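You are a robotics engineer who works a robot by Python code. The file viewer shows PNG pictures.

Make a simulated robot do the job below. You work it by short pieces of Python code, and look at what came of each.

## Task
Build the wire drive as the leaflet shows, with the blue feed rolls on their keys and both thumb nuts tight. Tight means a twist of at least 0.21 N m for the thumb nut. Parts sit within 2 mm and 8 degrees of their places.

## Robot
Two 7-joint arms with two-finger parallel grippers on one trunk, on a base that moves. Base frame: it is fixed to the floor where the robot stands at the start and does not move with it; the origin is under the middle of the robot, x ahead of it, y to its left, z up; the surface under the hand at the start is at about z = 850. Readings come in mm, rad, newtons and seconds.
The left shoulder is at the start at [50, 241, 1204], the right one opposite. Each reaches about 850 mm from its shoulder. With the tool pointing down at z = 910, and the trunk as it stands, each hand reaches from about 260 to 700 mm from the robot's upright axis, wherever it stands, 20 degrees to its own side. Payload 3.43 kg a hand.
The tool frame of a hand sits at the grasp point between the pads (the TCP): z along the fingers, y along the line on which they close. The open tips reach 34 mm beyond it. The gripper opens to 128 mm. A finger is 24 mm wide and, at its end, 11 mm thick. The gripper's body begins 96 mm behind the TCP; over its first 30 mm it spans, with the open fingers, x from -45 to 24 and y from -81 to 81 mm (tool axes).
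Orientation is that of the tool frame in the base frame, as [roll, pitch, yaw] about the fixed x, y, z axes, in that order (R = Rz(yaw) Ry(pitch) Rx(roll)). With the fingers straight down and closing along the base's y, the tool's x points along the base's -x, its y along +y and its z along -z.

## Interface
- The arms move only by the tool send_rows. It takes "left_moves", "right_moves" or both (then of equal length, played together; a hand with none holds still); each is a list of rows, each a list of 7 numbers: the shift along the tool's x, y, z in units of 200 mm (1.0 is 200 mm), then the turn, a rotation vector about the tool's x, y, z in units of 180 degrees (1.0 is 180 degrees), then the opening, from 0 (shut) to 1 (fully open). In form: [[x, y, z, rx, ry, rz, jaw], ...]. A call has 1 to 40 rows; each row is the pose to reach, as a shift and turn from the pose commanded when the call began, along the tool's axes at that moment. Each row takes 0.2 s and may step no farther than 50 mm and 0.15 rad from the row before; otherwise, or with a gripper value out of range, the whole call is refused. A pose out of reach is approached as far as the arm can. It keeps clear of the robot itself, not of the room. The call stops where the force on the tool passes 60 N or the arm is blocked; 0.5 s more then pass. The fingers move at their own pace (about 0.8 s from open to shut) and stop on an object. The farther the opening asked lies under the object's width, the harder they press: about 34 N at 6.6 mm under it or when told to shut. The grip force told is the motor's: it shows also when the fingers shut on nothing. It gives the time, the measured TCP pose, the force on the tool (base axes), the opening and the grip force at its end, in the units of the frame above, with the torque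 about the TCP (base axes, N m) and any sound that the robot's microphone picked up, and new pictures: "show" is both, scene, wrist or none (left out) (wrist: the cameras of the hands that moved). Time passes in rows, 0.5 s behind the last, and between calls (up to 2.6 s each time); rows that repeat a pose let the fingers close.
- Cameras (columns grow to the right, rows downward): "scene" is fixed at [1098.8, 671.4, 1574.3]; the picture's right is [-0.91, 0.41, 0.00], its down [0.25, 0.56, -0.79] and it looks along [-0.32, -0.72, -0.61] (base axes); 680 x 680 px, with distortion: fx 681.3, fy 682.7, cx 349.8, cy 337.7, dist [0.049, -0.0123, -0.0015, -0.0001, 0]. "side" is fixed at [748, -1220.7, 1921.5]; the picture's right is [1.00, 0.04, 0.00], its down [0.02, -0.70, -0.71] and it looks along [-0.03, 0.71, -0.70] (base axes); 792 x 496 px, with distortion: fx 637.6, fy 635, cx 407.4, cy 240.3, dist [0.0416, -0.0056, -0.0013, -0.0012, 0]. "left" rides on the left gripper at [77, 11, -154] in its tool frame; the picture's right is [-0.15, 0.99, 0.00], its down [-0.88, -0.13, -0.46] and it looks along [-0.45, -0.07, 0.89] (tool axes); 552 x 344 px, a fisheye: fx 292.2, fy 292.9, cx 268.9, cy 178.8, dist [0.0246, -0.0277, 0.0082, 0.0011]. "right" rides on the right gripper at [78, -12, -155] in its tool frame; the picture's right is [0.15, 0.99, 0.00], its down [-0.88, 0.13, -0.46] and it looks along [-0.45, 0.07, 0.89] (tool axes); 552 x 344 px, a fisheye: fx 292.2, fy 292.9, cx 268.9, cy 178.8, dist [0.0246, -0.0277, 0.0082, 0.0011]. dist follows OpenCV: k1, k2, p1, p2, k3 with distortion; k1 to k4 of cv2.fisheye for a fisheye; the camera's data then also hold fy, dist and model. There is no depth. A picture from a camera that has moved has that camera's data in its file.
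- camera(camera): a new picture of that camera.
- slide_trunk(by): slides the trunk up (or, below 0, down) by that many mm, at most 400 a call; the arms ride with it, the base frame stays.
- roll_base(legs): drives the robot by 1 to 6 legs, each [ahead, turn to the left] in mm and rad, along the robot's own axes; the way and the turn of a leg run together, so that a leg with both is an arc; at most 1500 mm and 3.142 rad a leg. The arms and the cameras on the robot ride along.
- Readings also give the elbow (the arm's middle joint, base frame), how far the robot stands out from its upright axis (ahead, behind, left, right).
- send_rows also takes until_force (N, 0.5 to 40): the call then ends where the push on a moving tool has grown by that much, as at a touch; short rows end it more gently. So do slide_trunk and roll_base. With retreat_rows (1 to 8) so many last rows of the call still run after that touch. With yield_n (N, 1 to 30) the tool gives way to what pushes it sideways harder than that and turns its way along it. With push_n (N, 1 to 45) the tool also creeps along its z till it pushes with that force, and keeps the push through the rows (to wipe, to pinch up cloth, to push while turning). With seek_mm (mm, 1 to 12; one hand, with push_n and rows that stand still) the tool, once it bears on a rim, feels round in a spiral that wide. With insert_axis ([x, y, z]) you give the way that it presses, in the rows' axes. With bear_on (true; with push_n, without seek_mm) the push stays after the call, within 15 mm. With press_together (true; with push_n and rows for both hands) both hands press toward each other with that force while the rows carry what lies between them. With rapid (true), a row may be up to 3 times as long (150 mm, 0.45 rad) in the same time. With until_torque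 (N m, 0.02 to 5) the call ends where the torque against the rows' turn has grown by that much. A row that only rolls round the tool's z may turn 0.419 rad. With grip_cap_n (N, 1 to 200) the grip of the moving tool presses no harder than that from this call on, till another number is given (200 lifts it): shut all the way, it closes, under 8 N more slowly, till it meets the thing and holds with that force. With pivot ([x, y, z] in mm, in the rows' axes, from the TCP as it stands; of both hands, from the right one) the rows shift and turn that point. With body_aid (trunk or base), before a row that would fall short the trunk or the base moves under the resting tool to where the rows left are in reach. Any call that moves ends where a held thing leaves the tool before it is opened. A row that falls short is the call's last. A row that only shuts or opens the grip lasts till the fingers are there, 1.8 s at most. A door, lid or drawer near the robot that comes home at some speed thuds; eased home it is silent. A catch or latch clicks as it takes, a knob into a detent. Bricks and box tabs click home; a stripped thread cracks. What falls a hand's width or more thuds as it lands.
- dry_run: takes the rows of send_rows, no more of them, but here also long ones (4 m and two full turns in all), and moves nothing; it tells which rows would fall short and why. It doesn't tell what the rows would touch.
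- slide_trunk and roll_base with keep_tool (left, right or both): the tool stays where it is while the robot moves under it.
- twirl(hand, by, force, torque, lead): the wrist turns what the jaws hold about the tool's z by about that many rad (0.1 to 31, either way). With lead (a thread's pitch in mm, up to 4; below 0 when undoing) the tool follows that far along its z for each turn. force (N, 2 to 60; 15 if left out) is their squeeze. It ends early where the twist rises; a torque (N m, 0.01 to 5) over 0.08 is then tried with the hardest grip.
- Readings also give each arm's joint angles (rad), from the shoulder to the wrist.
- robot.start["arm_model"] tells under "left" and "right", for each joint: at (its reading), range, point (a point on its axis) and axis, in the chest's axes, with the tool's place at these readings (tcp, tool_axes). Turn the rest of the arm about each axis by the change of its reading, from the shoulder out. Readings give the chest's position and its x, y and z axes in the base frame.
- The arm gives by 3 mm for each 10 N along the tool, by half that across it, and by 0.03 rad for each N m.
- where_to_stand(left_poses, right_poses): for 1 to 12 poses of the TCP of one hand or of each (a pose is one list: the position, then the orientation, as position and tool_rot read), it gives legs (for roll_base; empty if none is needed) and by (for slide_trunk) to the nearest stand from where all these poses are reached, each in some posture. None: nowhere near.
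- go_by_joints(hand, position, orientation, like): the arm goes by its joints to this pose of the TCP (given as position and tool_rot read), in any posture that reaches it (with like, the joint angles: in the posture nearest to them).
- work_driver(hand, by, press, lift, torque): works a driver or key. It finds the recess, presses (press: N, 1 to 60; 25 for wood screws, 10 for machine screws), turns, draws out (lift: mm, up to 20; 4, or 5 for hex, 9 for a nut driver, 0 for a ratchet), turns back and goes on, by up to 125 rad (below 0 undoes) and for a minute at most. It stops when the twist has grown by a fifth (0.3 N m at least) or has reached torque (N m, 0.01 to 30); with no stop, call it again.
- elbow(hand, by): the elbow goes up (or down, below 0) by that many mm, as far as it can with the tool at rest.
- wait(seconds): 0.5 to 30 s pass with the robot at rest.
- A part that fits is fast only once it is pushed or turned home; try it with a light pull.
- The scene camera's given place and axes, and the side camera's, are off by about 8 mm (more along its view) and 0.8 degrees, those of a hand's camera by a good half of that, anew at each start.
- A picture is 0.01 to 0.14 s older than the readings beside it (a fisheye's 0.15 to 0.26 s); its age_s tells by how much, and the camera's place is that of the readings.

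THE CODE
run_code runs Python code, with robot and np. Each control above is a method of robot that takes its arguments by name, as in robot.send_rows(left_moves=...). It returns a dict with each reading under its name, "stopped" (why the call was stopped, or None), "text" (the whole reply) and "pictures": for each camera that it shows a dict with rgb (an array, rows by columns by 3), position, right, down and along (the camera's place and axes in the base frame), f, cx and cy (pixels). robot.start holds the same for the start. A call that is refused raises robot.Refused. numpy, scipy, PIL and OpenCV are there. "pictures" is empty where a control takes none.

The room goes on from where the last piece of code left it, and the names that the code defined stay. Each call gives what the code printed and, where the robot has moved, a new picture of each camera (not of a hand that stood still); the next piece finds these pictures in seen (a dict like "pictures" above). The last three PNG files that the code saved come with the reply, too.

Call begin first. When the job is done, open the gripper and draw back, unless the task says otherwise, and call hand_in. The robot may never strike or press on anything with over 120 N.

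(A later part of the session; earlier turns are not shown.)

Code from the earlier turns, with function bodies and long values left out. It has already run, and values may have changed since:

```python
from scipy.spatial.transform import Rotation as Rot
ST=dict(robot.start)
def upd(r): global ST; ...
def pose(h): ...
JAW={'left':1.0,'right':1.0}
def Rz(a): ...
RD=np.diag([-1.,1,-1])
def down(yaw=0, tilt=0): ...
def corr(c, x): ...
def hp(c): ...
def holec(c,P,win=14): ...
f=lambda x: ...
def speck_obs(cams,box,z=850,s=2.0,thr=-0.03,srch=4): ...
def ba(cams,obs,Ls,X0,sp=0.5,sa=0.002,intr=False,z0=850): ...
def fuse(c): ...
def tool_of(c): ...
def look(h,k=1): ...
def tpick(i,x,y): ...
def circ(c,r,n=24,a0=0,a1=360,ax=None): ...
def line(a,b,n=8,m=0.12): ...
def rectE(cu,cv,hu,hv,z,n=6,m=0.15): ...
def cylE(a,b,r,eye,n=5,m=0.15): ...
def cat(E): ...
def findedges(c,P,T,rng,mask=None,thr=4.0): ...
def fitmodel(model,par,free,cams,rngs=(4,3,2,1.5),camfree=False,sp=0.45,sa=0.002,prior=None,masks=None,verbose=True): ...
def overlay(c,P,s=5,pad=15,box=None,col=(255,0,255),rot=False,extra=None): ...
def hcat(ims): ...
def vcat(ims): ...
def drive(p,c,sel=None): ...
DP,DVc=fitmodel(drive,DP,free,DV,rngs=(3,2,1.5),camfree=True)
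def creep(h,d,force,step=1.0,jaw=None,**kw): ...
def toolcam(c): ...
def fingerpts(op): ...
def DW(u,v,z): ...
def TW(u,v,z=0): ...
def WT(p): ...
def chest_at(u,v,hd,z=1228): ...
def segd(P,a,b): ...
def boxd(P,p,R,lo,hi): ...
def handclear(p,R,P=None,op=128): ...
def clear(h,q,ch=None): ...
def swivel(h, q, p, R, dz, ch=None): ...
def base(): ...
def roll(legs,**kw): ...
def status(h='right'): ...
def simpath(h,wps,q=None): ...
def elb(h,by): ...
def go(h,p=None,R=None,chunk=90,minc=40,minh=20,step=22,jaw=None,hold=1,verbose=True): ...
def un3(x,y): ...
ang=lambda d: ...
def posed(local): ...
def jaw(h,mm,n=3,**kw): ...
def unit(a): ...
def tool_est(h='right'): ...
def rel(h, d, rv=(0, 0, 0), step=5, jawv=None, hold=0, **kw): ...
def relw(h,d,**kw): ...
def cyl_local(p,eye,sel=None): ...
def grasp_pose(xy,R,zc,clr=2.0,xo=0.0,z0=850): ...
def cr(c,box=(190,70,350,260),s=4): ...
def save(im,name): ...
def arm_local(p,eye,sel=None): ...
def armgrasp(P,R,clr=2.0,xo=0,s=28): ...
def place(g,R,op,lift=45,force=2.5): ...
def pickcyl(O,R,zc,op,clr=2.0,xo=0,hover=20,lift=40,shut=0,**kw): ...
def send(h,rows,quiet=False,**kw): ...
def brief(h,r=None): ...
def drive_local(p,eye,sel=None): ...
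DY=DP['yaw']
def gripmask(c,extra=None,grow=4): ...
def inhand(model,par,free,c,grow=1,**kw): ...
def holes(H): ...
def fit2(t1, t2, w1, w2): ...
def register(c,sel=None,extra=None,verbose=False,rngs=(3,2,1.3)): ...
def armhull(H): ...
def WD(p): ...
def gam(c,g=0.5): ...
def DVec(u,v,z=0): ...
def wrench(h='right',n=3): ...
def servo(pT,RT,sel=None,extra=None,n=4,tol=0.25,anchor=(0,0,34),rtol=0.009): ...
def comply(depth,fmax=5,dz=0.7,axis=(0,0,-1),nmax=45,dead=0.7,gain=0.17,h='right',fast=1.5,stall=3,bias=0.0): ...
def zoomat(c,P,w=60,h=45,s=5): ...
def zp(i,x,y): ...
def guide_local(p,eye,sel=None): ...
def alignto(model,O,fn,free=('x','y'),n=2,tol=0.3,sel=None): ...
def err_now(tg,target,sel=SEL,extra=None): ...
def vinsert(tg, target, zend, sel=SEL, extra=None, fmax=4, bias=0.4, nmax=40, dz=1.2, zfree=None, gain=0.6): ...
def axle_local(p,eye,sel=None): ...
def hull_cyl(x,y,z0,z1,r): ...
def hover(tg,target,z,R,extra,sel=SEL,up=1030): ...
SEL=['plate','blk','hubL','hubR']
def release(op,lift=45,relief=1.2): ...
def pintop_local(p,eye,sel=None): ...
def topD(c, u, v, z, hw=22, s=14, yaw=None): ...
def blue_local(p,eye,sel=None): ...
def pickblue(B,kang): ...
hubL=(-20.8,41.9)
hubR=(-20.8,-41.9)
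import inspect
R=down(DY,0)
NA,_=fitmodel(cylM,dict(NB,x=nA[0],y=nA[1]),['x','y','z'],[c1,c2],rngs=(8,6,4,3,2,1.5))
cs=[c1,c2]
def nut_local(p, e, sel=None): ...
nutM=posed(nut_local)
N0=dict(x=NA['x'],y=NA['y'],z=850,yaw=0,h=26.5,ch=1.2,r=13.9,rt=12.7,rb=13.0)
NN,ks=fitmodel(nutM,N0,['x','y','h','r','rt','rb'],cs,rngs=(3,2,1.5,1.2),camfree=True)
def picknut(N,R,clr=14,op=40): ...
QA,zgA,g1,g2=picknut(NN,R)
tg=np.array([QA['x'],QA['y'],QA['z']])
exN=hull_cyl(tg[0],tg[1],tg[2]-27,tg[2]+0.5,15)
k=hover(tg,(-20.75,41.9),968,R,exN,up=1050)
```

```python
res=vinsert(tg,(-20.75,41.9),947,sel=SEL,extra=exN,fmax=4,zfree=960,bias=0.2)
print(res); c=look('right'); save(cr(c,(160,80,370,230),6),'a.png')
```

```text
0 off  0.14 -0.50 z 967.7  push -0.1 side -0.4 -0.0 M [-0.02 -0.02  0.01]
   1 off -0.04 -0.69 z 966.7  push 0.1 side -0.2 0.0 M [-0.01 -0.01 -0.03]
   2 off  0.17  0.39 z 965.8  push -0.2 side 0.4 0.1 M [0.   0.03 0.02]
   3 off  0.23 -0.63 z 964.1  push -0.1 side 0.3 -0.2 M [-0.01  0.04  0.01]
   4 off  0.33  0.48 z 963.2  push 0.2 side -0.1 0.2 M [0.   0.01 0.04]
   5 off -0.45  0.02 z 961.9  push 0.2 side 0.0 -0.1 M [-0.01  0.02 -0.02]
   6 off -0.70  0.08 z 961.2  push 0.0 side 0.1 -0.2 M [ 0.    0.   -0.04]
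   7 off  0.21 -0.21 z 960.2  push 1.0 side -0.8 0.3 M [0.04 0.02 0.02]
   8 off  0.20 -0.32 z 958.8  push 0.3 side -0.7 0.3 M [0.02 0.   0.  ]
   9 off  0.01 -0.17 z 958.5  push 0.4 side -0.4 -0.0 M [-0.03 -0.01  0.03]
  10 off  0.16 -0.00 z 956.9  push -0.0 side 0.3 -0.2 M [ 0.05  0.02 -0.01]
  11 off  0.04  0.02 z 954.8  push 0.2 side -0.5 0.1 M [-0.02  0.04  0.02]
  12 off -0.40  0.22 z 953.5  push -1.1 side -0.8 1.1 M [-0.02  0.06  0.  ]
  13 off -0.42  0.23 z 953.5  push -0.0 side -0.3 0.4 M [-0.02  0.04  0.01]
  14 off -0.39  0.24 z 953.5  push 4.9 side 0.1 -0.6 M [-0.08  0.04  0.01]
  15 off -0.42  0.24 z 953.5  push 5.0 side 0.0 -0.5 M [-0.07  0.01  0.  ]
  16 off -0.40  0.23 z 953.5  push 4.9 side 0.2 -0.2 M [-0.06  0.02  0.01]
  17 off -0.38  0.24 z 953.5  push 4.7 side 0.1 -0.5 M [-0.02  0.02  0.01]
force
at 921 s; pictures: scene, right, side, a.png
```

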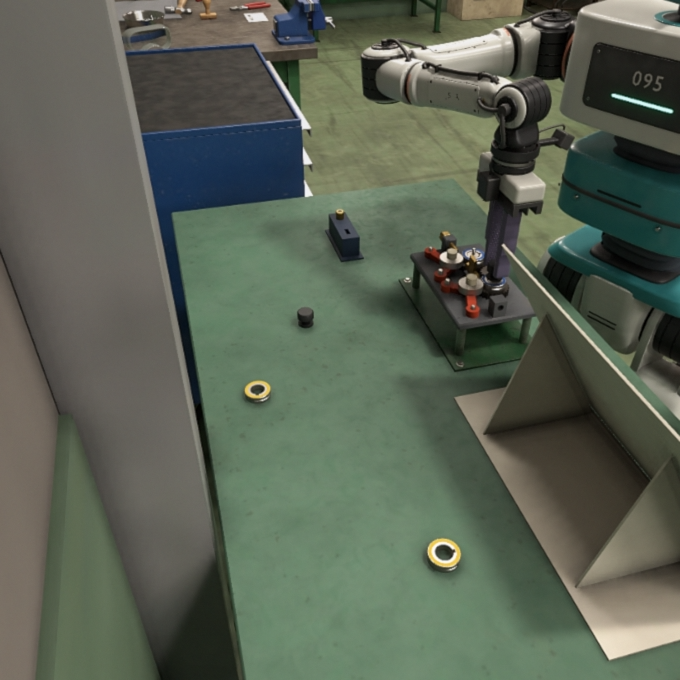

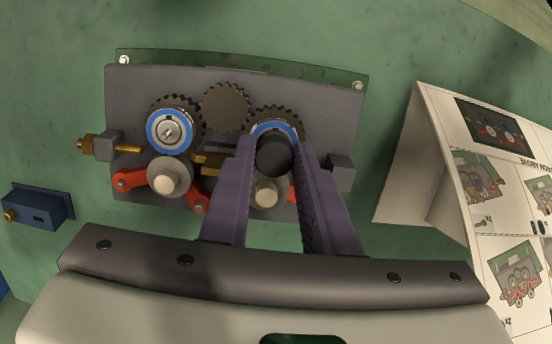

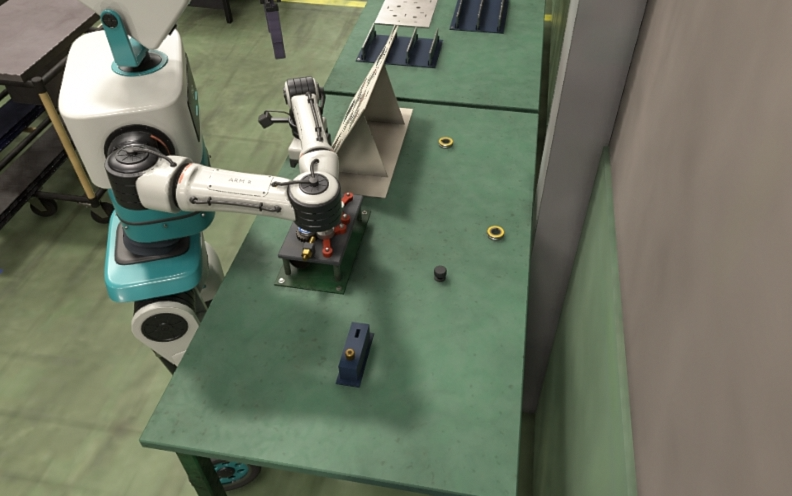

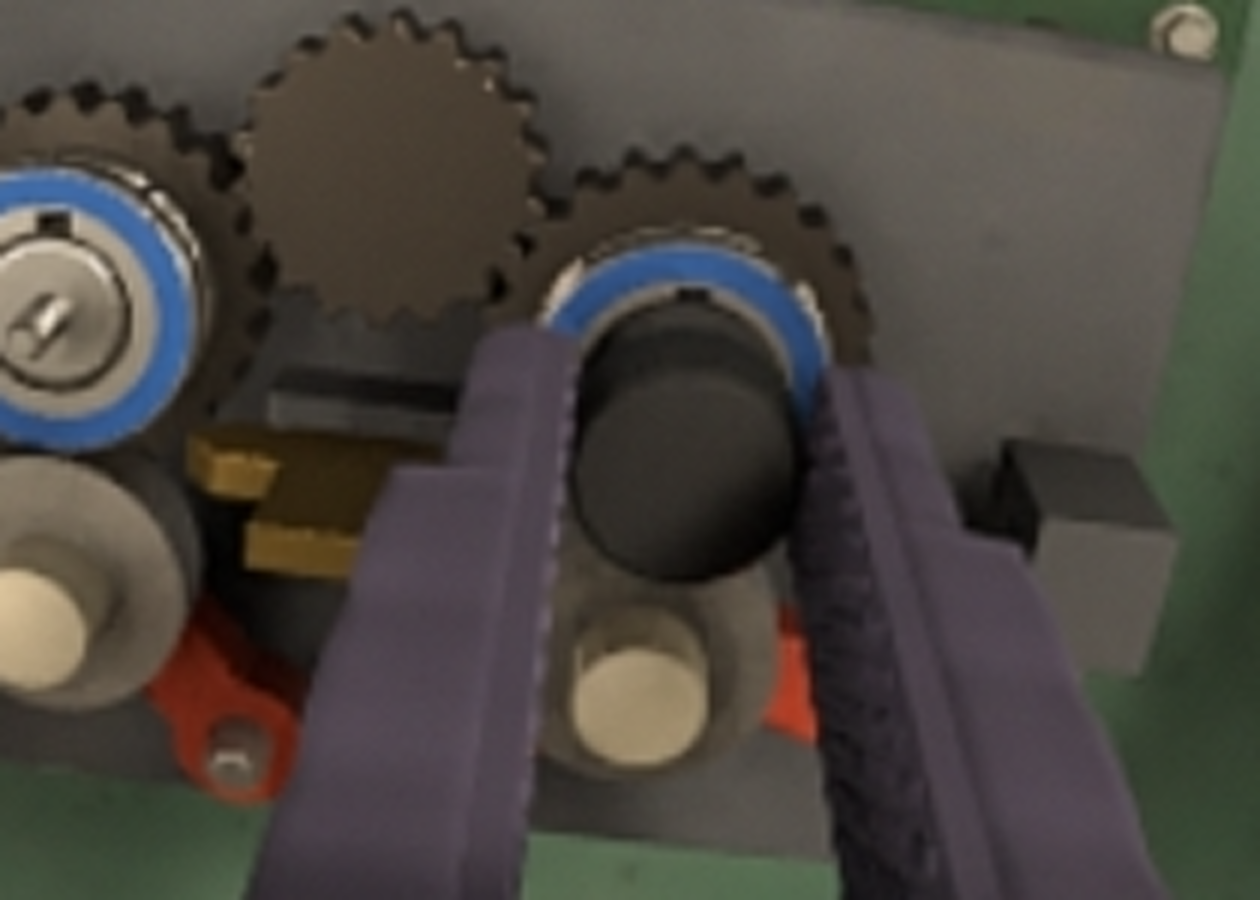

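```python
p,Rc=pose('right')
print([ (a,round(handclear(p,Rc@Rz(np.radians(a)),op=40))) for a in range(0,360,30)])
def turn(by,lead=0,step=0.1,hold=3,**kw):
    n=max(1,int(np.ceil(abs(by)/step))); j=JAW['right']
    rows=[[0,0,float(lead*by*i/n/2/np.pi/200),0,0,float(by*i/n/np.pi),j] for i in range(1,n+1)]; rows+=[rows[-1]]*hold
    r=send('right',rows,quiet=True,**kw)
    print('turn %.2f'%by,'q7 %.2f'%ST['right_joint angles'][6],'z %.1f'%pose('right')[0][2],'F',np.round(r.get('right_mean force',r['right_ft_force']),1),'M',r['right_moment'],'open',ST['right_opening'],'stopped',r['stopped'])
    return r
r=turn(0.75,1.0,until_torque=0.1); print(r['text'])
print(err_now(tg,(-20.75,41.9,0),SEL,exN)[0])
```

```text
[(0, 84), (30, 84), (60, 84), (90, 84), (120, 84), (150, 85), (180, 85), (210, 85), (240, 85), (270, 86), (300, 86), (330, 86)]
turn 0.75 q7 2.75 z 1002.3 F [-0.  -0.8  4.8] M [-0.01, 0.07, 0.01] open 27.5 stopped None
time: 923.0
left_position: [364.4, 231.7, 1198.5]
left_tool_rot: [-3.141, 0.005, -2.844]
left_ft_force: [0.4, -0.6, -0.4]
left_mean force: [0.03, 0.13, -0.24]
left_moment: [-0.03, 0.0, -0.01]
left_opening: 127.8
left_gripper_force: 0.0
left_joint angles: [2.168, 1.14, -1.527, 2.009, 2.07, -1.972, 0.979]
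left_elbow: [140.1, 390.8, 1307.2]
right_position: [489.2, -108.9, 1002.3]
right_tool_rot: [3.14, 0.001, 2.254]
right_ft_force: [0.1, -0.9, 4.8]
right_mean force: [-0.05, -0.81, 4.79]
right_moment: [-0.01, 0.07, 0.01]
right_opening: 27.5
right_gripper_force: 33.8
right_joint angles: [1.485, 0.463, -1.436, 2.032, 1.545, -1.691, 2.747]
right_elbow: [555.0, -398.3, 1201.0]
right joints allow a turn about the tool's z of: [0.175, -5.76]
trunk travel left (down, up): [-395.0, 6.0]
robot x, y, heading: [127.1, -150.2, 0.298]
stands out: [427.0, 280.0, 577.0, 420.0]
chest position: [127.0, -152.3, 1223.1]
chest axes: [[0.9562, 0.2926, 0.0003], [-0.2926, 0.9562, 0.0], [-0.0003, -0.0001, 1.0]]
[ -0.203   0.575 953.255]
at 923 s; pictures: scene, right, side
```

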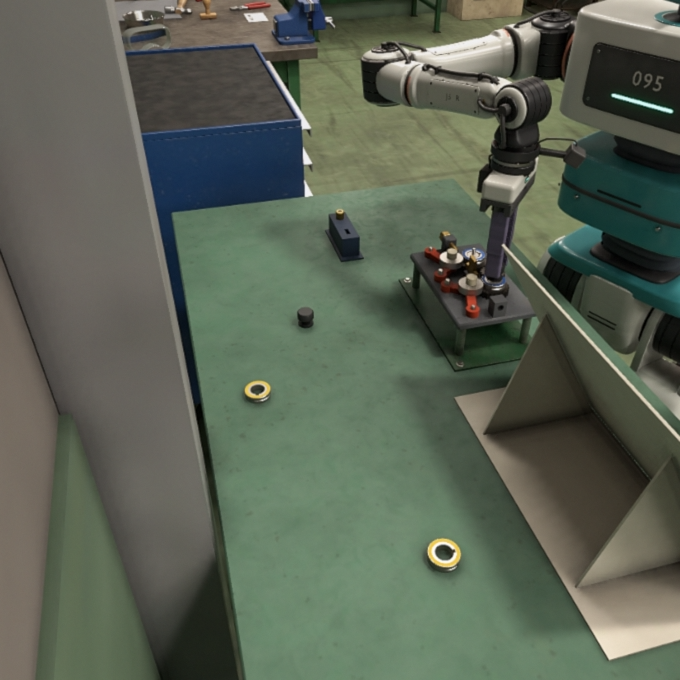

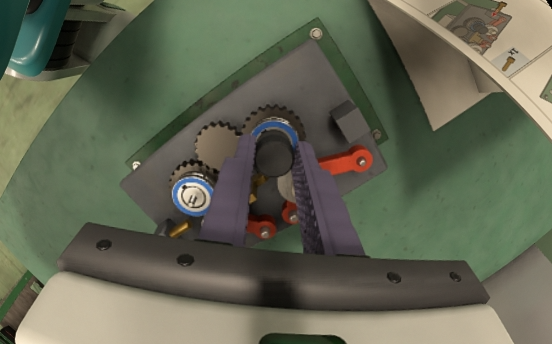

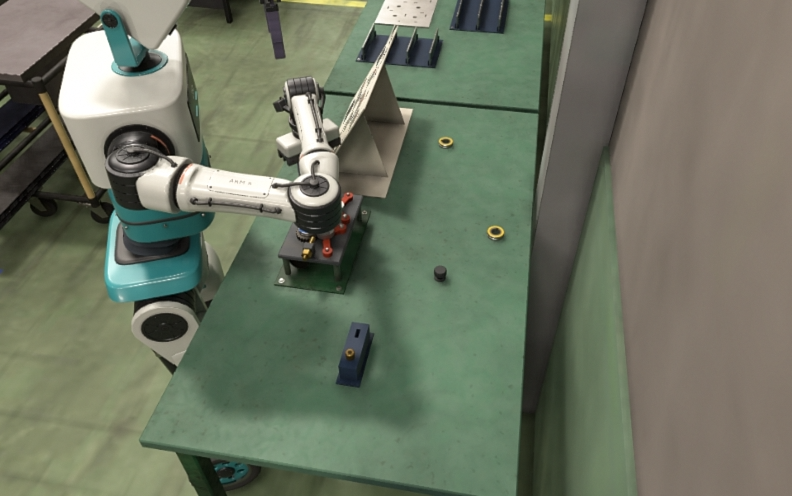

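```python
relw('right',(0,0,0.7),step=1,hold=2,quiet=True)
def show(r):
    print('\n'.join(l for l in r['text'].split('\n') if not l.startswith(('left','chest','trunk','robot x','stands','right_elbow'))))
r=upd(robot.twirl(hand='right',by=6.28,force=15,lead=1.0)); JAW['right']=ST['right_opening']/128; show(r)
def nutz(hub,sel=SEL):
    c=look('right'); k=register(c,sel,hull_cyl(0,0,15,52,16)); o=DW(*hub,950); k['mask']=gripmask(k,grow=1)
    P,_=fitmodel(nutM,dict(NN,x=o[0],y=o[1],z=951),['z'],[k],rngs=(4,3,2,1.5)); print('tool',WD(tool_of(k)[0]),'tilt',tool_of(k)[1][:2,2]); return P,k
P,k=nutz((-20.75,41.9)); save(overlay(k,nutM(P,k)[0],8,pad=40),'a.png')
```

```text
time: 957.4
right_position: [489.3, -110.6, 999.9]
right_tool_rot: [-3.136, -0.012, -0.896]
right_ft_force: [0.0, 0.6, 0.4]
right_mean force: [0.03, -0.11, 0.01]
right_moment: [-0.01, -0.01, 0.0]
right_opening: 43.0
right_gripper_force: 0.1
right_joint angles: [1.374, 0.44, -1.325, 2.035, 1.471, -1.803, -0.389]
fingers rolled: 6.283
strokes: 4
z=951.57(0.30) | n 39 med|r| 0.39
tool [ -20.299   41.868 1000.231] tilt [ 0.013 -0.006]
at 957 s; pictures: scene, right, side, a.png
```

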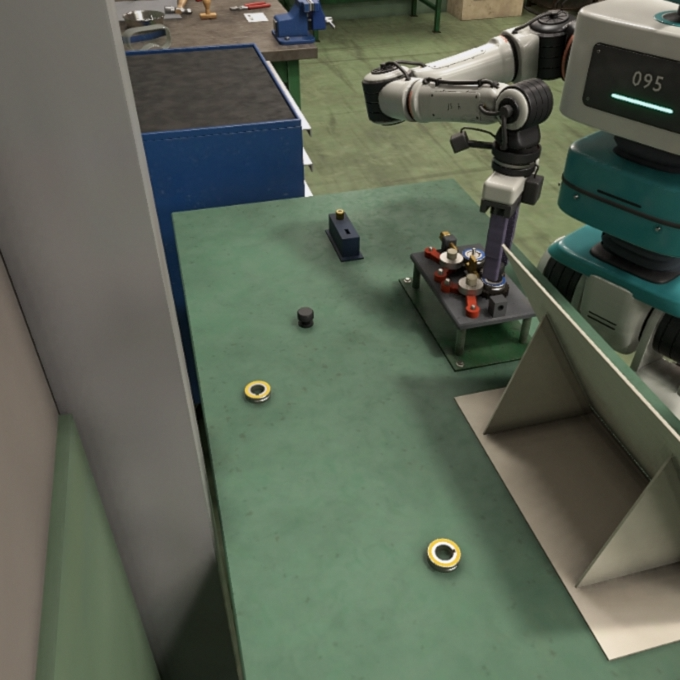

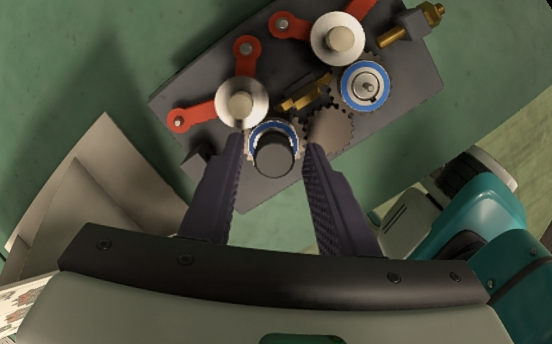

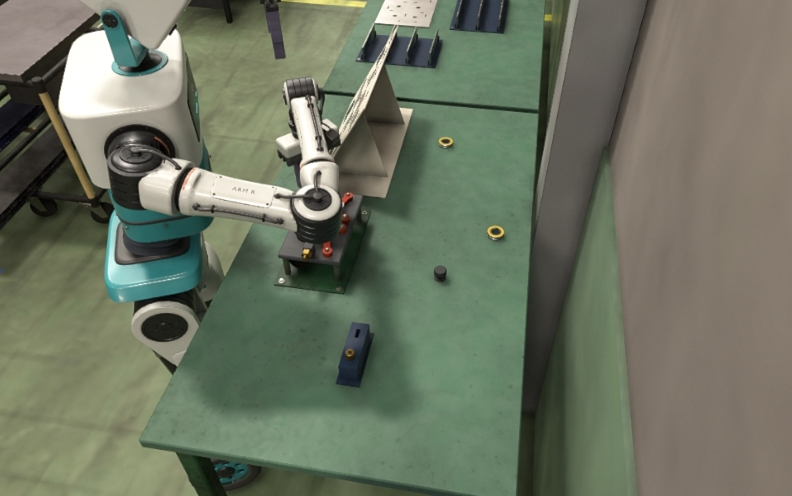

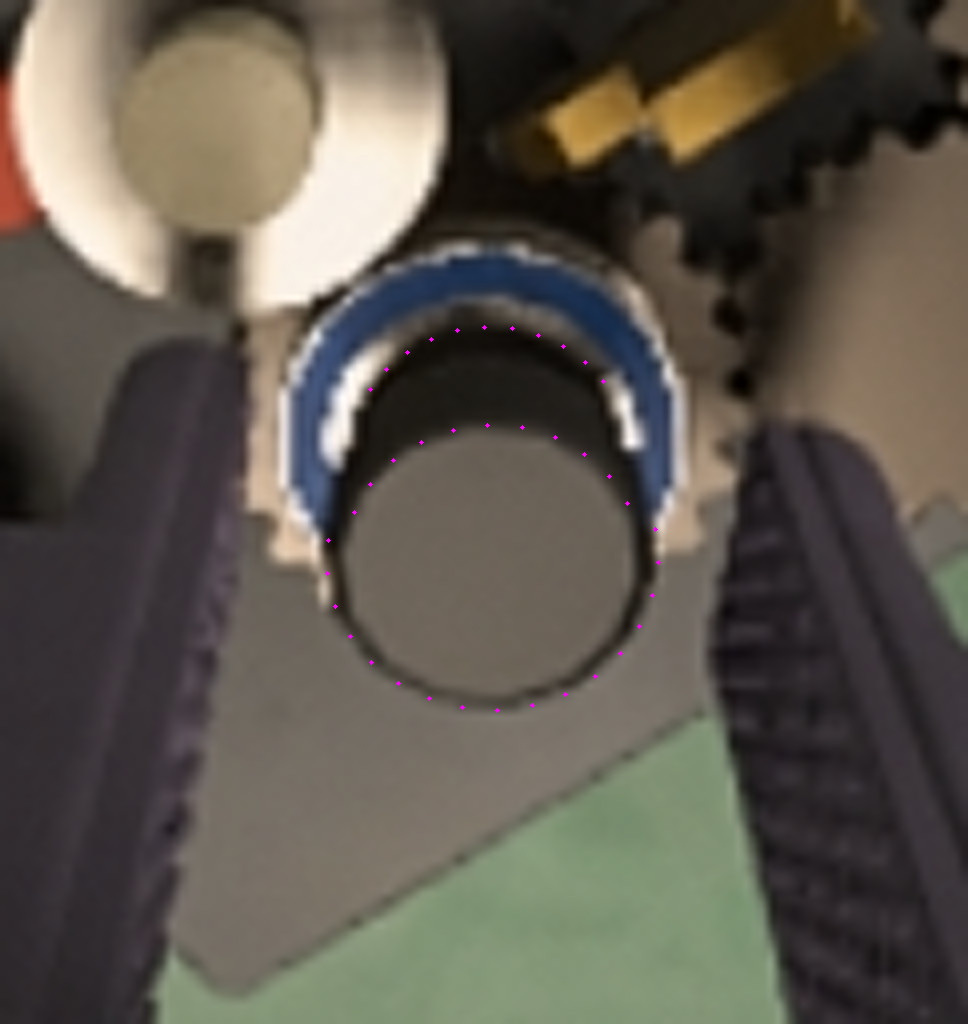

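```python
def recentre(hub,z,n=3):
    Rc=pose('right')[1]; yaw=np.arctan2(-Rc[1,0],-Rc[0,0]); Rt=down(yaw,0)
    return servo(DW(*hub,z),Rt,sel=SEL,extra=hull_cyl(0,0,15,52,16),n=n,tol=0.4,rtol=0.005,anchor=(0,0,30))
k=recentre((-20.75,41.9),1000.5)
r=upd(robot.twirl(hand='right',by=12.5,force=12,lead=1.25)); JAW['right']=ST['right_opening']/128; show(r)
P,k=nutz((-20.75,41.9)); save(overlay(k,nutM(P,k)[0],8,pad=40),'a.png')
```

```text
servo err [-0.826  0.279  0.233] rot(mrad) [ -17.305   -0.672 2208.259] reg [ 0.327  0.291 -0.011]
  servo err [ 0.791 -0.862  0.002] rot(mrad) [ -7.702  -0.728 436.73 ] reg [ 0.278  0.398 -0.096]
  servo err [-0.318  0.002  0.828] rot(mrad) [-2.182 -7.498 85.639] reg [0.681 0.188 0.377]
  servo err [-0.676  0.228  1.555] rot(mrad) [ 1.591  2.925 24.221] reg [-0.112  0.176  0.082]
time: 1012.6
right_position: [489.2, -107.8, 998.9]
right_tool_rot: [-3.13, 0.0, -3.026]
right_ft_force: [-0.8, 0.3, 0.5]
right_mean force: [0.07, -0.01, 0.22]
right_moment: [0.0, -0.03, 0.0]
right_opening: 43.9
right_gripper_force: 0.0
right_joint angles: [1.185, 0.375, -1.138, 2.023, 1.351, -1.983, 1.705]
fingers rolled: 12.497
strokes: 5
z=948.85(0.26) | n 36 med|r| 0.16
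tool [-20.297  42.572 997.514] tilt [ 0.003 -0.011]
at 1013 s; pictures: scene, right, side, a.png
```

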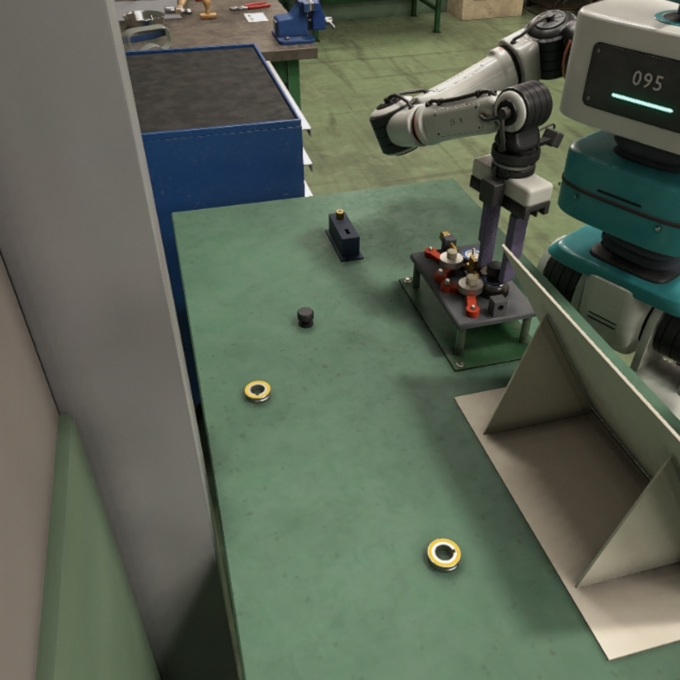

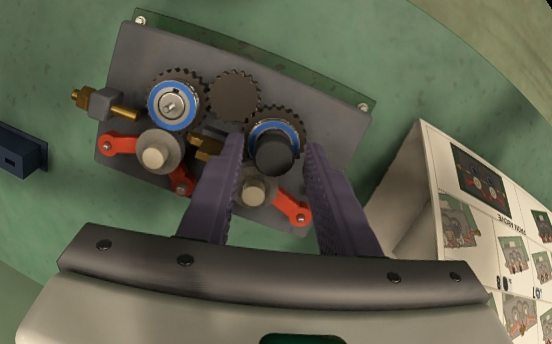

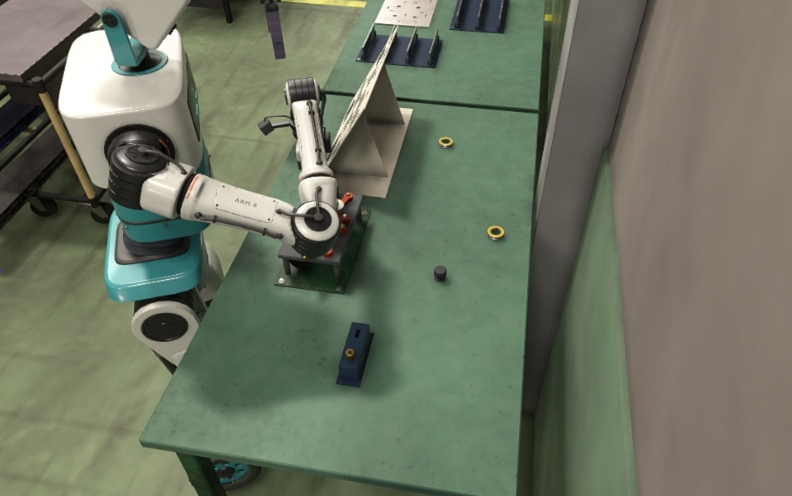

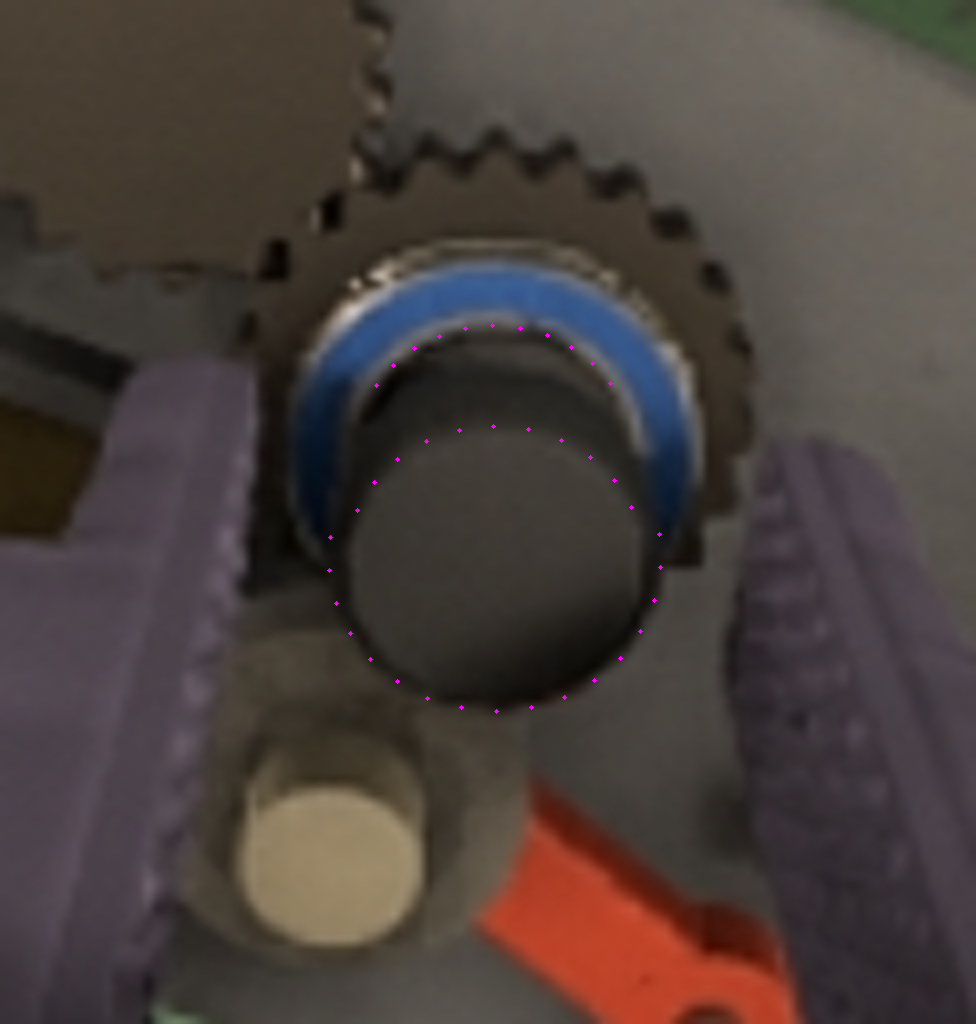

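```python
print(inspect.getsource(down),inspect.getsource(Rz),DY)
p,Rc=pose('right')
print([ (a,round(handclear(p,Rc@Rz(a),op=44))) for a in range(0,360,30)]); status()
def recentre(hub,z,n=3,yaw=None):
    Rc=pose('right')[1]; yaw=np.degrees(np.arctan2(-Rc[1,0],-Rc[0,0])) if yaw is None else yaw; Rt=down(yaw,0)
    assert np.linalg.norm(Rot.from_matrix(Rc.T@Rt).as_rotvec())<0.1
    return servo(DW(*hub,z),Rt,sel=SEL,extra=hull_cyl(0,0,15,52,16),n=n,tol=0.4,rtol=0.005,anchor=(0,0,30))
```

```text
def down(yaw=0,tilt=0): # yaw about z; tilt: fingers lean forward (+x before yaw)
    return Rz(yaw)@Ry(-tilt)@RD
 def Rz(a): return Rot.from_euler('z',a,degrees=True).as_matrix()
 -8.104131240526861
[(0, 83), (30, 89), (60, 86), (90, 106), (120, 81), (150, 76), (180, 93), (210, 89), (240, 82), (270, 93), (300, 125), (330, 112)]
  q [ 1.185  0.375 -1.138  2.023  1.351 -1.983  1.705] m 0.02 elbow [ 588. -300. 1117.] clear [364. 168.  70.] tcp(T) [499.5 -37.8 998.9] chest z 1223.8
at 1013 s; pictures: none, as the robot has not moved
```

```python
elb('right',90); status()
jaw('right',36,3,quiet=True)
k=recentre((-20.75,41.9),998.5)
turn(-3.0,0,step=0.25,hold=2,until_force=4)
k=recentre((-20.75,41.9),998.3)
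print('open',wrench(n=5))
jaw('right',0,6,quiet=True); print('shut',wrench(n=5),ST['right_opening'])
r=turn(1.5,1.5,step=0.04,until_torque=0.1); show(r)
```

```text
elbow by 90 None
  q [ 1.466  0.452 -1.429  2.023  1.527 -1.709  1.744] m 0.30 elbow [ 602. -315. 1196.] clear [387. 168.  70.] tcp(T) [499.3 -37.8 998.7] chest z 1223.5
  q [ 1.466  0.452 -1.429  2.023  1.527 -1.709  1.744] m 0.30 elbow [ 602. -315. 1196.] clear [387. 168.  70.] tcp(T) [499.3 -37.8 998.7] chest z 1223.5
  servo err [-0.459 -0.255  1.205] rot(mrad) [-12.143   1.744   0.922] reg [ 0.468 -0.476  0.103]
  servo err [-0.242 -0.257 -0.238] rot(mrad) [-2.837  6.02   0.242] reg [ 0.129  0.624 -0.139]
  servo err [ 0.081  0.83  -0.184] rot(mrad) [ 0.982 -2.791  0.437] reg [ 0.288  0.436 -0.075]
  servo err [-0.256  0.093 -0.007] rot(mrad) [ 1.292 -0.803  0.932] reg [0.293 0.569 0.001]
turn -3.00 q7 -1.26 z 997.9 F [ 0.1  0.4 -0.1] M [0.02, 0.0, 0.03] open 36.0 stopped None
  servo err [-0.179 -0.061 -0.216] rot(mrad) [ 0.427  1.904 -3.528] reg [0.493 0.928 0.784]
open (array([-0.43,  0.02, -0.31]), array([-0.01,  0.02,  0.01]))
shut (array([-0.05, -0.9 ,  0.2 ]), array([-0.04, -0.02,  0.02])) 27.5
Traceback (most recent call last):
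  File "code92", line 8, in <module>
    r=turn(1.5,1.5,step=0.04,until_torque=0.1); show(r)
  File "code88", line 6, in turn
    r=send('right',rows,quiet=True,**kw)
  File "code47", line 23, in send
    r=upd(robot.send_rows(**{h+'_moves':rows},**kw)); JAW[h]=rows[-1][6]; LOG.append(r['text'])
          ~~~~~~~~~~~~~~~^^^^^^^^^^^^^^^^^^^^^^^^^^
Refused: the rows must be a list of 1 to 40 entries
at 1024 s; pictures: scene, right, side
```

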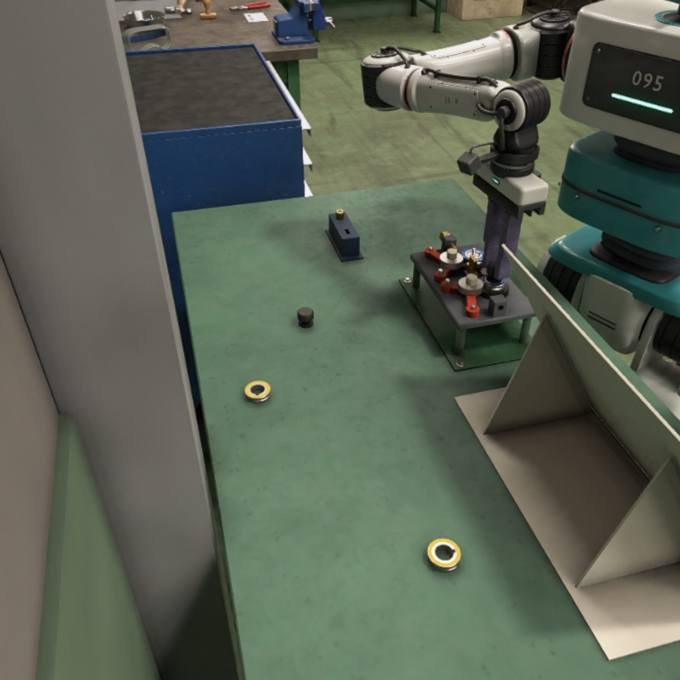

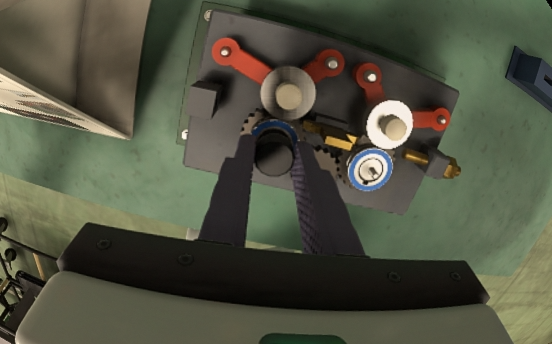

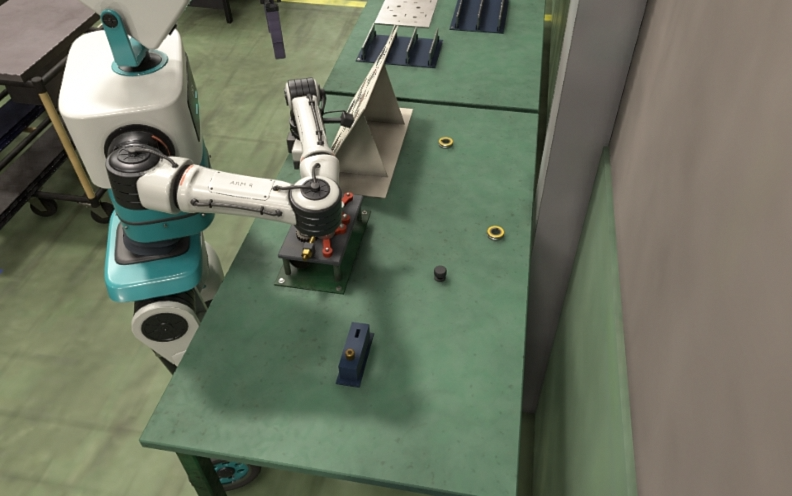

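```python
for i in range(2):
    r=turn(1.4,1.5,step=0.04,until_torque=0.1)
    if r['stopped']: break
show(r)
```

```text
turn 1.40 q7 0.14 z 997.6 F [ 0.2 -0.2  2.6] M [-0.04, 0.02, 0.01] open 27.5 stopped None
turn 1.40 q7 1.54 z 997.4 F [ 2.4 -0.9 -0.1] M [0.04, 0.06, 0.0] open 27.5 stopped None
time: 1039.7
right_position: [489.2, -109.8, 997.4]
right_tool_rot: [3.141, 0.0, -2.828]
right_ft_force: [2.6, -1.6, -0.4]
right_mean force: [2.42, -0.94, -0.06]
right_moment: [0.04, 0.06, 0.0]
right_opening: 27.5
right_gripper_force: 33.5
right_joint angles: [1.372, 0.447, -1.33, 2.032, 1.477, -1.787, 1.536]
right joints allow a turn about the tool's z of: [1.396, -4.538]
at 1040 s; pictures: scene, right, side
```

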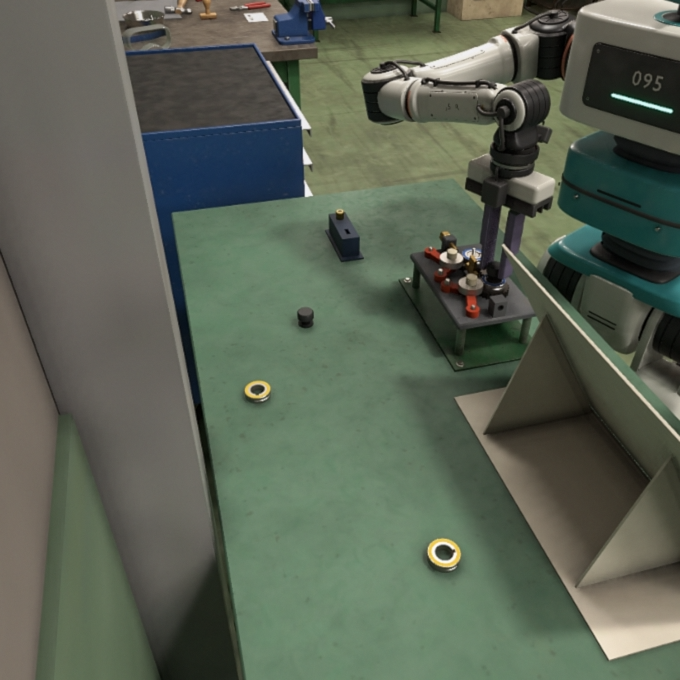

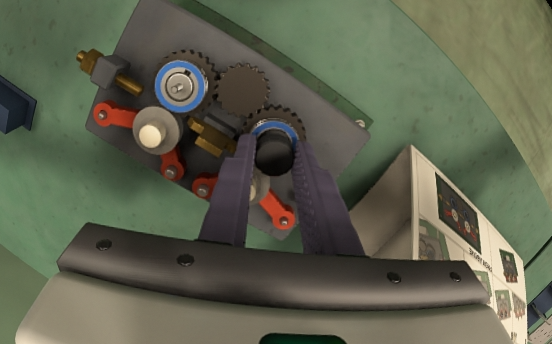

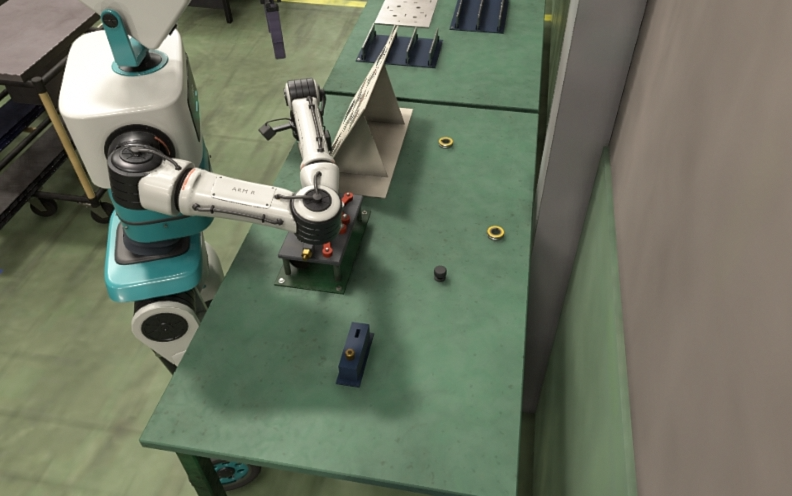

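```python
def regrip(hub,z,q7=-2.2,meas=True):
    jaw('right',36,4,quiet=True)
    if meas: P,k=nutz(hub)
    by=q7-ST['right_joint angles'][6]
    r=turn(by,0,step=0.25,hold=2,until_force=4); assert not r['stopped']
    recentre(hub,z)
    jaw('right',0,6,quiet=True); print('shut',wrench(n=4),ST['right_opening'])
def rundown(n=4):
    for i in range(n):
        by=min(1.4,2.7-ST['right_joint angles'][6])
        if by<0.2: return False
        r=turn(by,1.5,step=0.04,until_torque=0.1)
        if r['stopped']: show(r); return True
    return False
HL=(-20.75,41.9); HR=(-20.75,-41.9)
regrip(HL,998.0); print(rundown())
```

```text
z=948.57(0.24) | n 39 med|r| 0.17
tool [-21.362  42.04  998.492] tilt [-0.001  0.003]
turn -3.74 q7 -2.20 z 997.8 F [0.1 0.  0.1] M [0.0, 0.02, -0.03] open 35.7 stopped None
  servo err [ 0.481 -1.368  0.352] rot(mrad) [ 3.806  1.068 -8.745] reg [-0.483  0.483 -0.138]
  servo err [-0.392  0.531  0.946] rot(mrad) [-4.414  4.206  1.078] reg [-0.253  0.332  0.035]
  servo err [-0.183  0.378 -0.709] rot(mrad) [-4.303  1.507  0.681] reg [ 0.408  0.914 -0.287]
  servo err [ 0.853 -0.252  0.786] rot(mrad) [-3.562  1.868  0.132] reg [ 0.212  0.204 -0.1  ]
shut (array([ 1.26, -0.91,  0.09]), array([-0.03, -0.07, -0.05])) 27.4
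turn 1.40 q7 -0.81 z 997.7 F [-0.4 -0.2  0.1] M [-0.02, -0.02, -0.02] open 27.4 stopped None
right p [ 487.7 -107.8  997.6] z [ 0.001  0.003 -1.   ] yaw 97.7 F [0.7, -0.1, -0.6] M [0.02, -0.02, 0.0] open 27.4 gf 34.0 STOP: stopped in row 25 (right hand): the torque grew by the amount asked
turn 1.40 q7 0.15 z 997.6 F [ 0.7 -0.1 -0.6] M [0.02, -0.02, 0.0] open 27.4 stopped stopped in row 25 (right hand): the torque grew by the amount asked; the commanded pose is now the measured one
time: 1064.1
right_position: [487.7, -107.8, 997.6]
right_tool_rot: [-3.14, 0.003, -1.437]
right_ft_force: [0.7, -0.1, -0.6]
right_moment: [0.02, -0.02, 0.0]
right_opening: 27.4
right_gripper_force: 34.0
right_joint angles: [1.449, 0.463, -1.408, 2.032, 1.52, -1.712, 0.15]
right joints allow a turn about the tool's z of: [2.793, -3.142]
stopped in row 25 (right hand): the torque grew by the amount asked; the commanded pose is now the measured one
True
at 1064 s; pictures: scene, right, side
```

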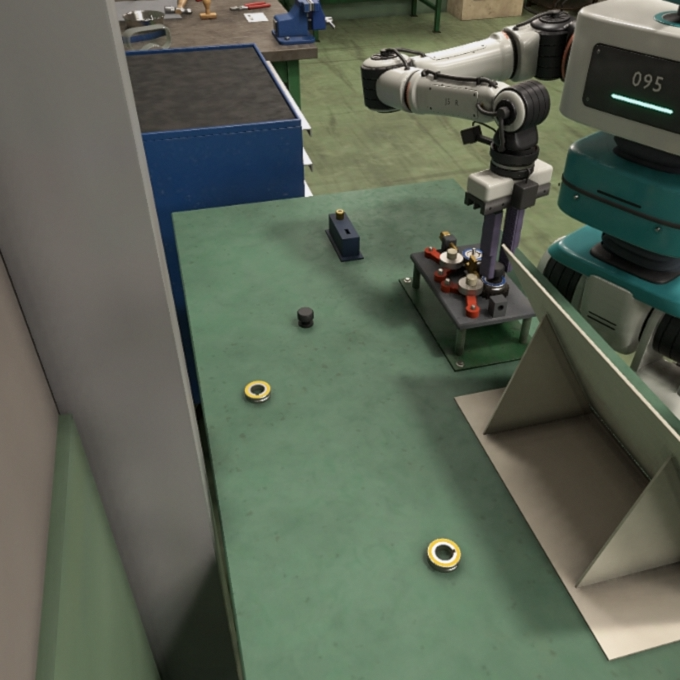

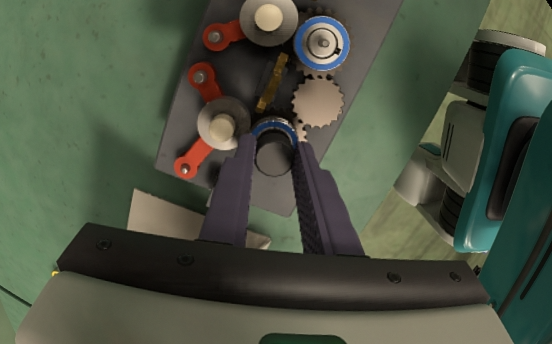

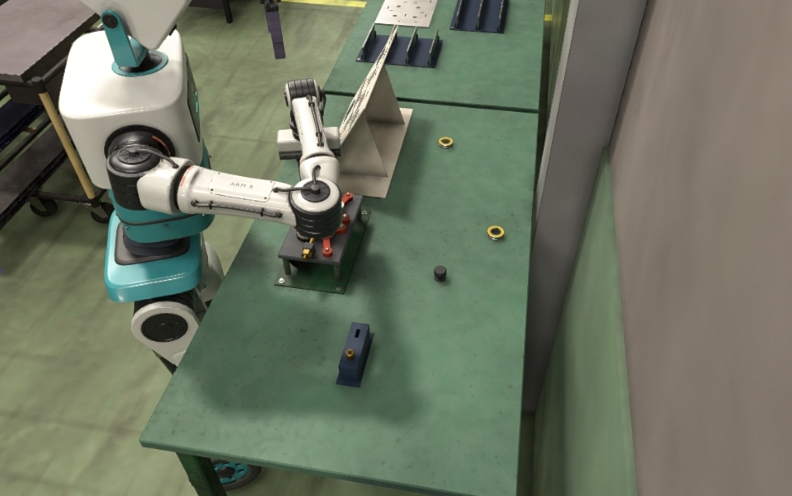

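```python
def mz(n=3): return np.mean([wrench(n=1)[1][2] for _ in range(n)])
def tighten(target=0.29,step=0.025,nmax=25):
    for i in range(nmax):
        r=rel('right',(0,0,0),(0,0,step),hold=1,quiet=True); m=r['right_moment'][2]
        ex={k:v for k,v in r.items() if 'sound' in k}
        print('q7 %.3f'%ST['right_joint angles'][6],'Mz %.2f'%m,'F',r['right_ft_force'],'open',ST['right_opening'],ex)
        if m>target-0.04:
            m=mz(4); print('  mean',round(m,3))
            if m>=target: return m
tighten(0.28,nmax=14)
```

```text
q7 0.164 Mz 0.19 F [0.2, 1.2, -0.8] open 27.4 {}
q7 0.192 Mz 0.19 F [0.2, -0.3, 0.0] open 27.4 {}
q7 0.216 Mz 0.10 F [0.3, 1.2, -0.5] open 27.4 {}
q7 0.243 Mz 0.12 F [-0.5, -0.6, 0.0] open 27.4 {}
q7 0.267 Mz 0.08 F [-0.1, -0.7, 0.4] open 27.4 {}
q7 0.293 Mz 0.12 F [0.3, -0.1, -1.1] open 27.4 {}
q7 0.318 Mz 0.11 F [-0.3, 0.1, -0.1] open 27.4 {}
q7 0.344 Mz 0.17 F [-0.2, 0.0, -0.5] open 27.4 {}
q7 0.367 Mz 0.11 F [0.6, -0.2, 0.3] open 27.4 {}
q7 0.391 Mz 0.15 F [0.3, -0.2, -0.7] open 27.4 {}
q7 0.417 Mz 0.16 F [0.0, 0.8, 0.1] open 27.4 {}
q7 0.440 Mz 0.11 F [-0.2, -0.5, 0.8] open 27.4 {}
q7 0.464 Mz 0.18 F [-0.2, 0.4, 0.2] open 27.4 {}
q7 0.490 Mz 0.16 F [1.4, 2.5, -0.3] open 27.4 {}
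at 1072 s; pictures: scene, right, side
```

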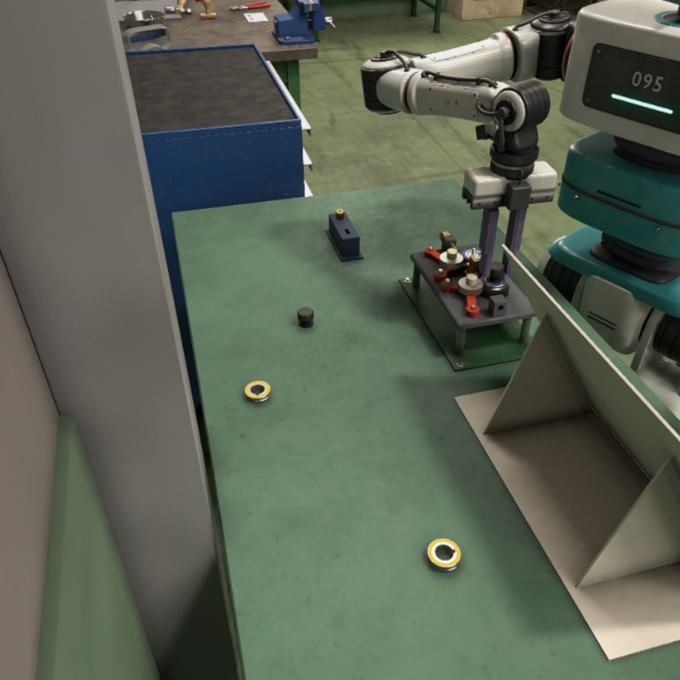

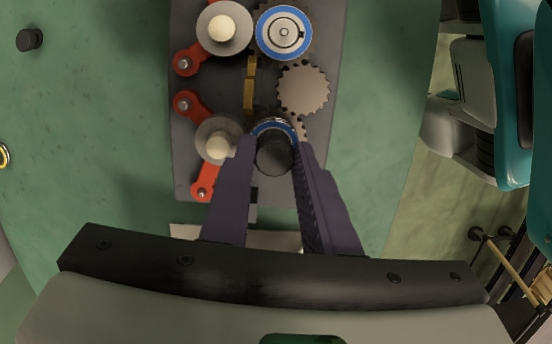

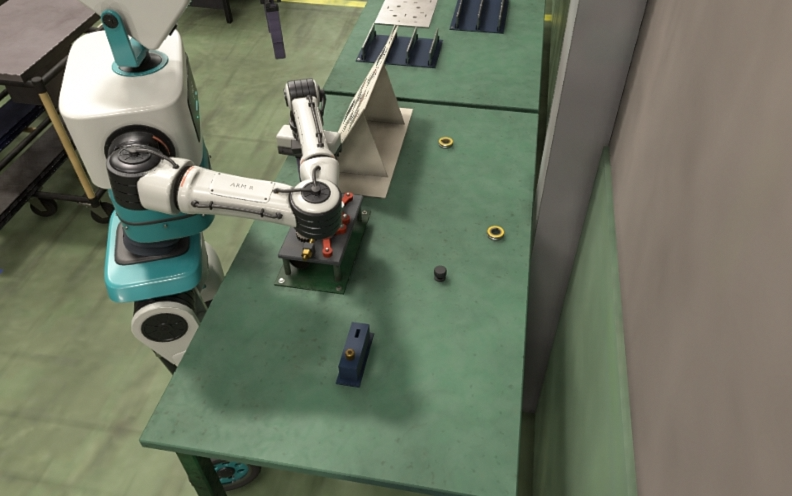

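```python
def tighten(target=0.28,step=0.04,nmax=25):
    for i in range(nmax):
        if ST['right_joint angles'][6]>2.75: return None
        r=rel('right',(0,0,0),(0,0,step),hold=0,quiet=True); m0=r['right_moment'][2]; ms=[wrench(n=1)[1][2] for _ in range(3)]; m=np.mean([m0]+ms)
        print('q7 %.3f'%ST['right_joint angles'][6],'Mz',m0,np.round(ms,2),'mean %.3f'%m,'F',ST['right_ft_force'],'open',ST['right_opening'])
        if m>=target: return m
print(tighten(0.28,0.05,12))
```

```text
q7 0.541 Mz 0.17 [0.11 0.08 0.1 ] mean 0.115 F [0.4, 0.2, 0.5] open 27.4
q7 0.590 Mz 0.24 [0.15 0.1  0.13] mean 0.155 F [-0.1, 0.2, -0.1] open 27.4
q7 0.642 Mz 0.21 [0.2  0.16 0.16] mean 0.183 F [0.2, 0.2, -0.3] open 27.4
q7 0.689 Mz 0.2 [0.2  0.14 0.16] mean 0.175 F [-0.6, -0.1, -0.2] open 27.4
q7 0.740 Mz 0.22 [0.17 0.16 0.13] mean 0.170 F [0.0, 0.2, 0.5] open 27.4
q7 0.792 Mz 0.17 [0.12 0.16 0.08] mean 0.133 F [-0.8, -0.6, 0.0] open 27.4
q7 0.840 Mz 0.23 [0.24 0.19 0.17] mean 0.207 F [-0.7, -0.3, -0.2] open 27.4
q7 0.888 Mz 0.29 [0.22 0.15 0.16] mean 0.205 F [-0.3, 0.8, -0.5] open 27.4
q7 0.941 Mz 0.3 [0.22 0.17 0.13] mean 0.205 F [-0.7, -0.5, 0.2] open 27.4
q7 0.990 Mz 0.3 [0.24 0.19 0.14] mean 0.217 F [-0.1, 0.4, 0.2] open 27.4
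q7 1.037 Mz 0.3 [0.24 0.22 0.18] mean 0.235 F [-1.2, -0.8, 0.5] open 27.4
q7 1.089 Mz 0.32 [0.29 0.2  0.18] mean 0.247 F [-0.8, -1.3, 0.2] open 27.4
None
at 1089 s; pictures: scene, right, side
```

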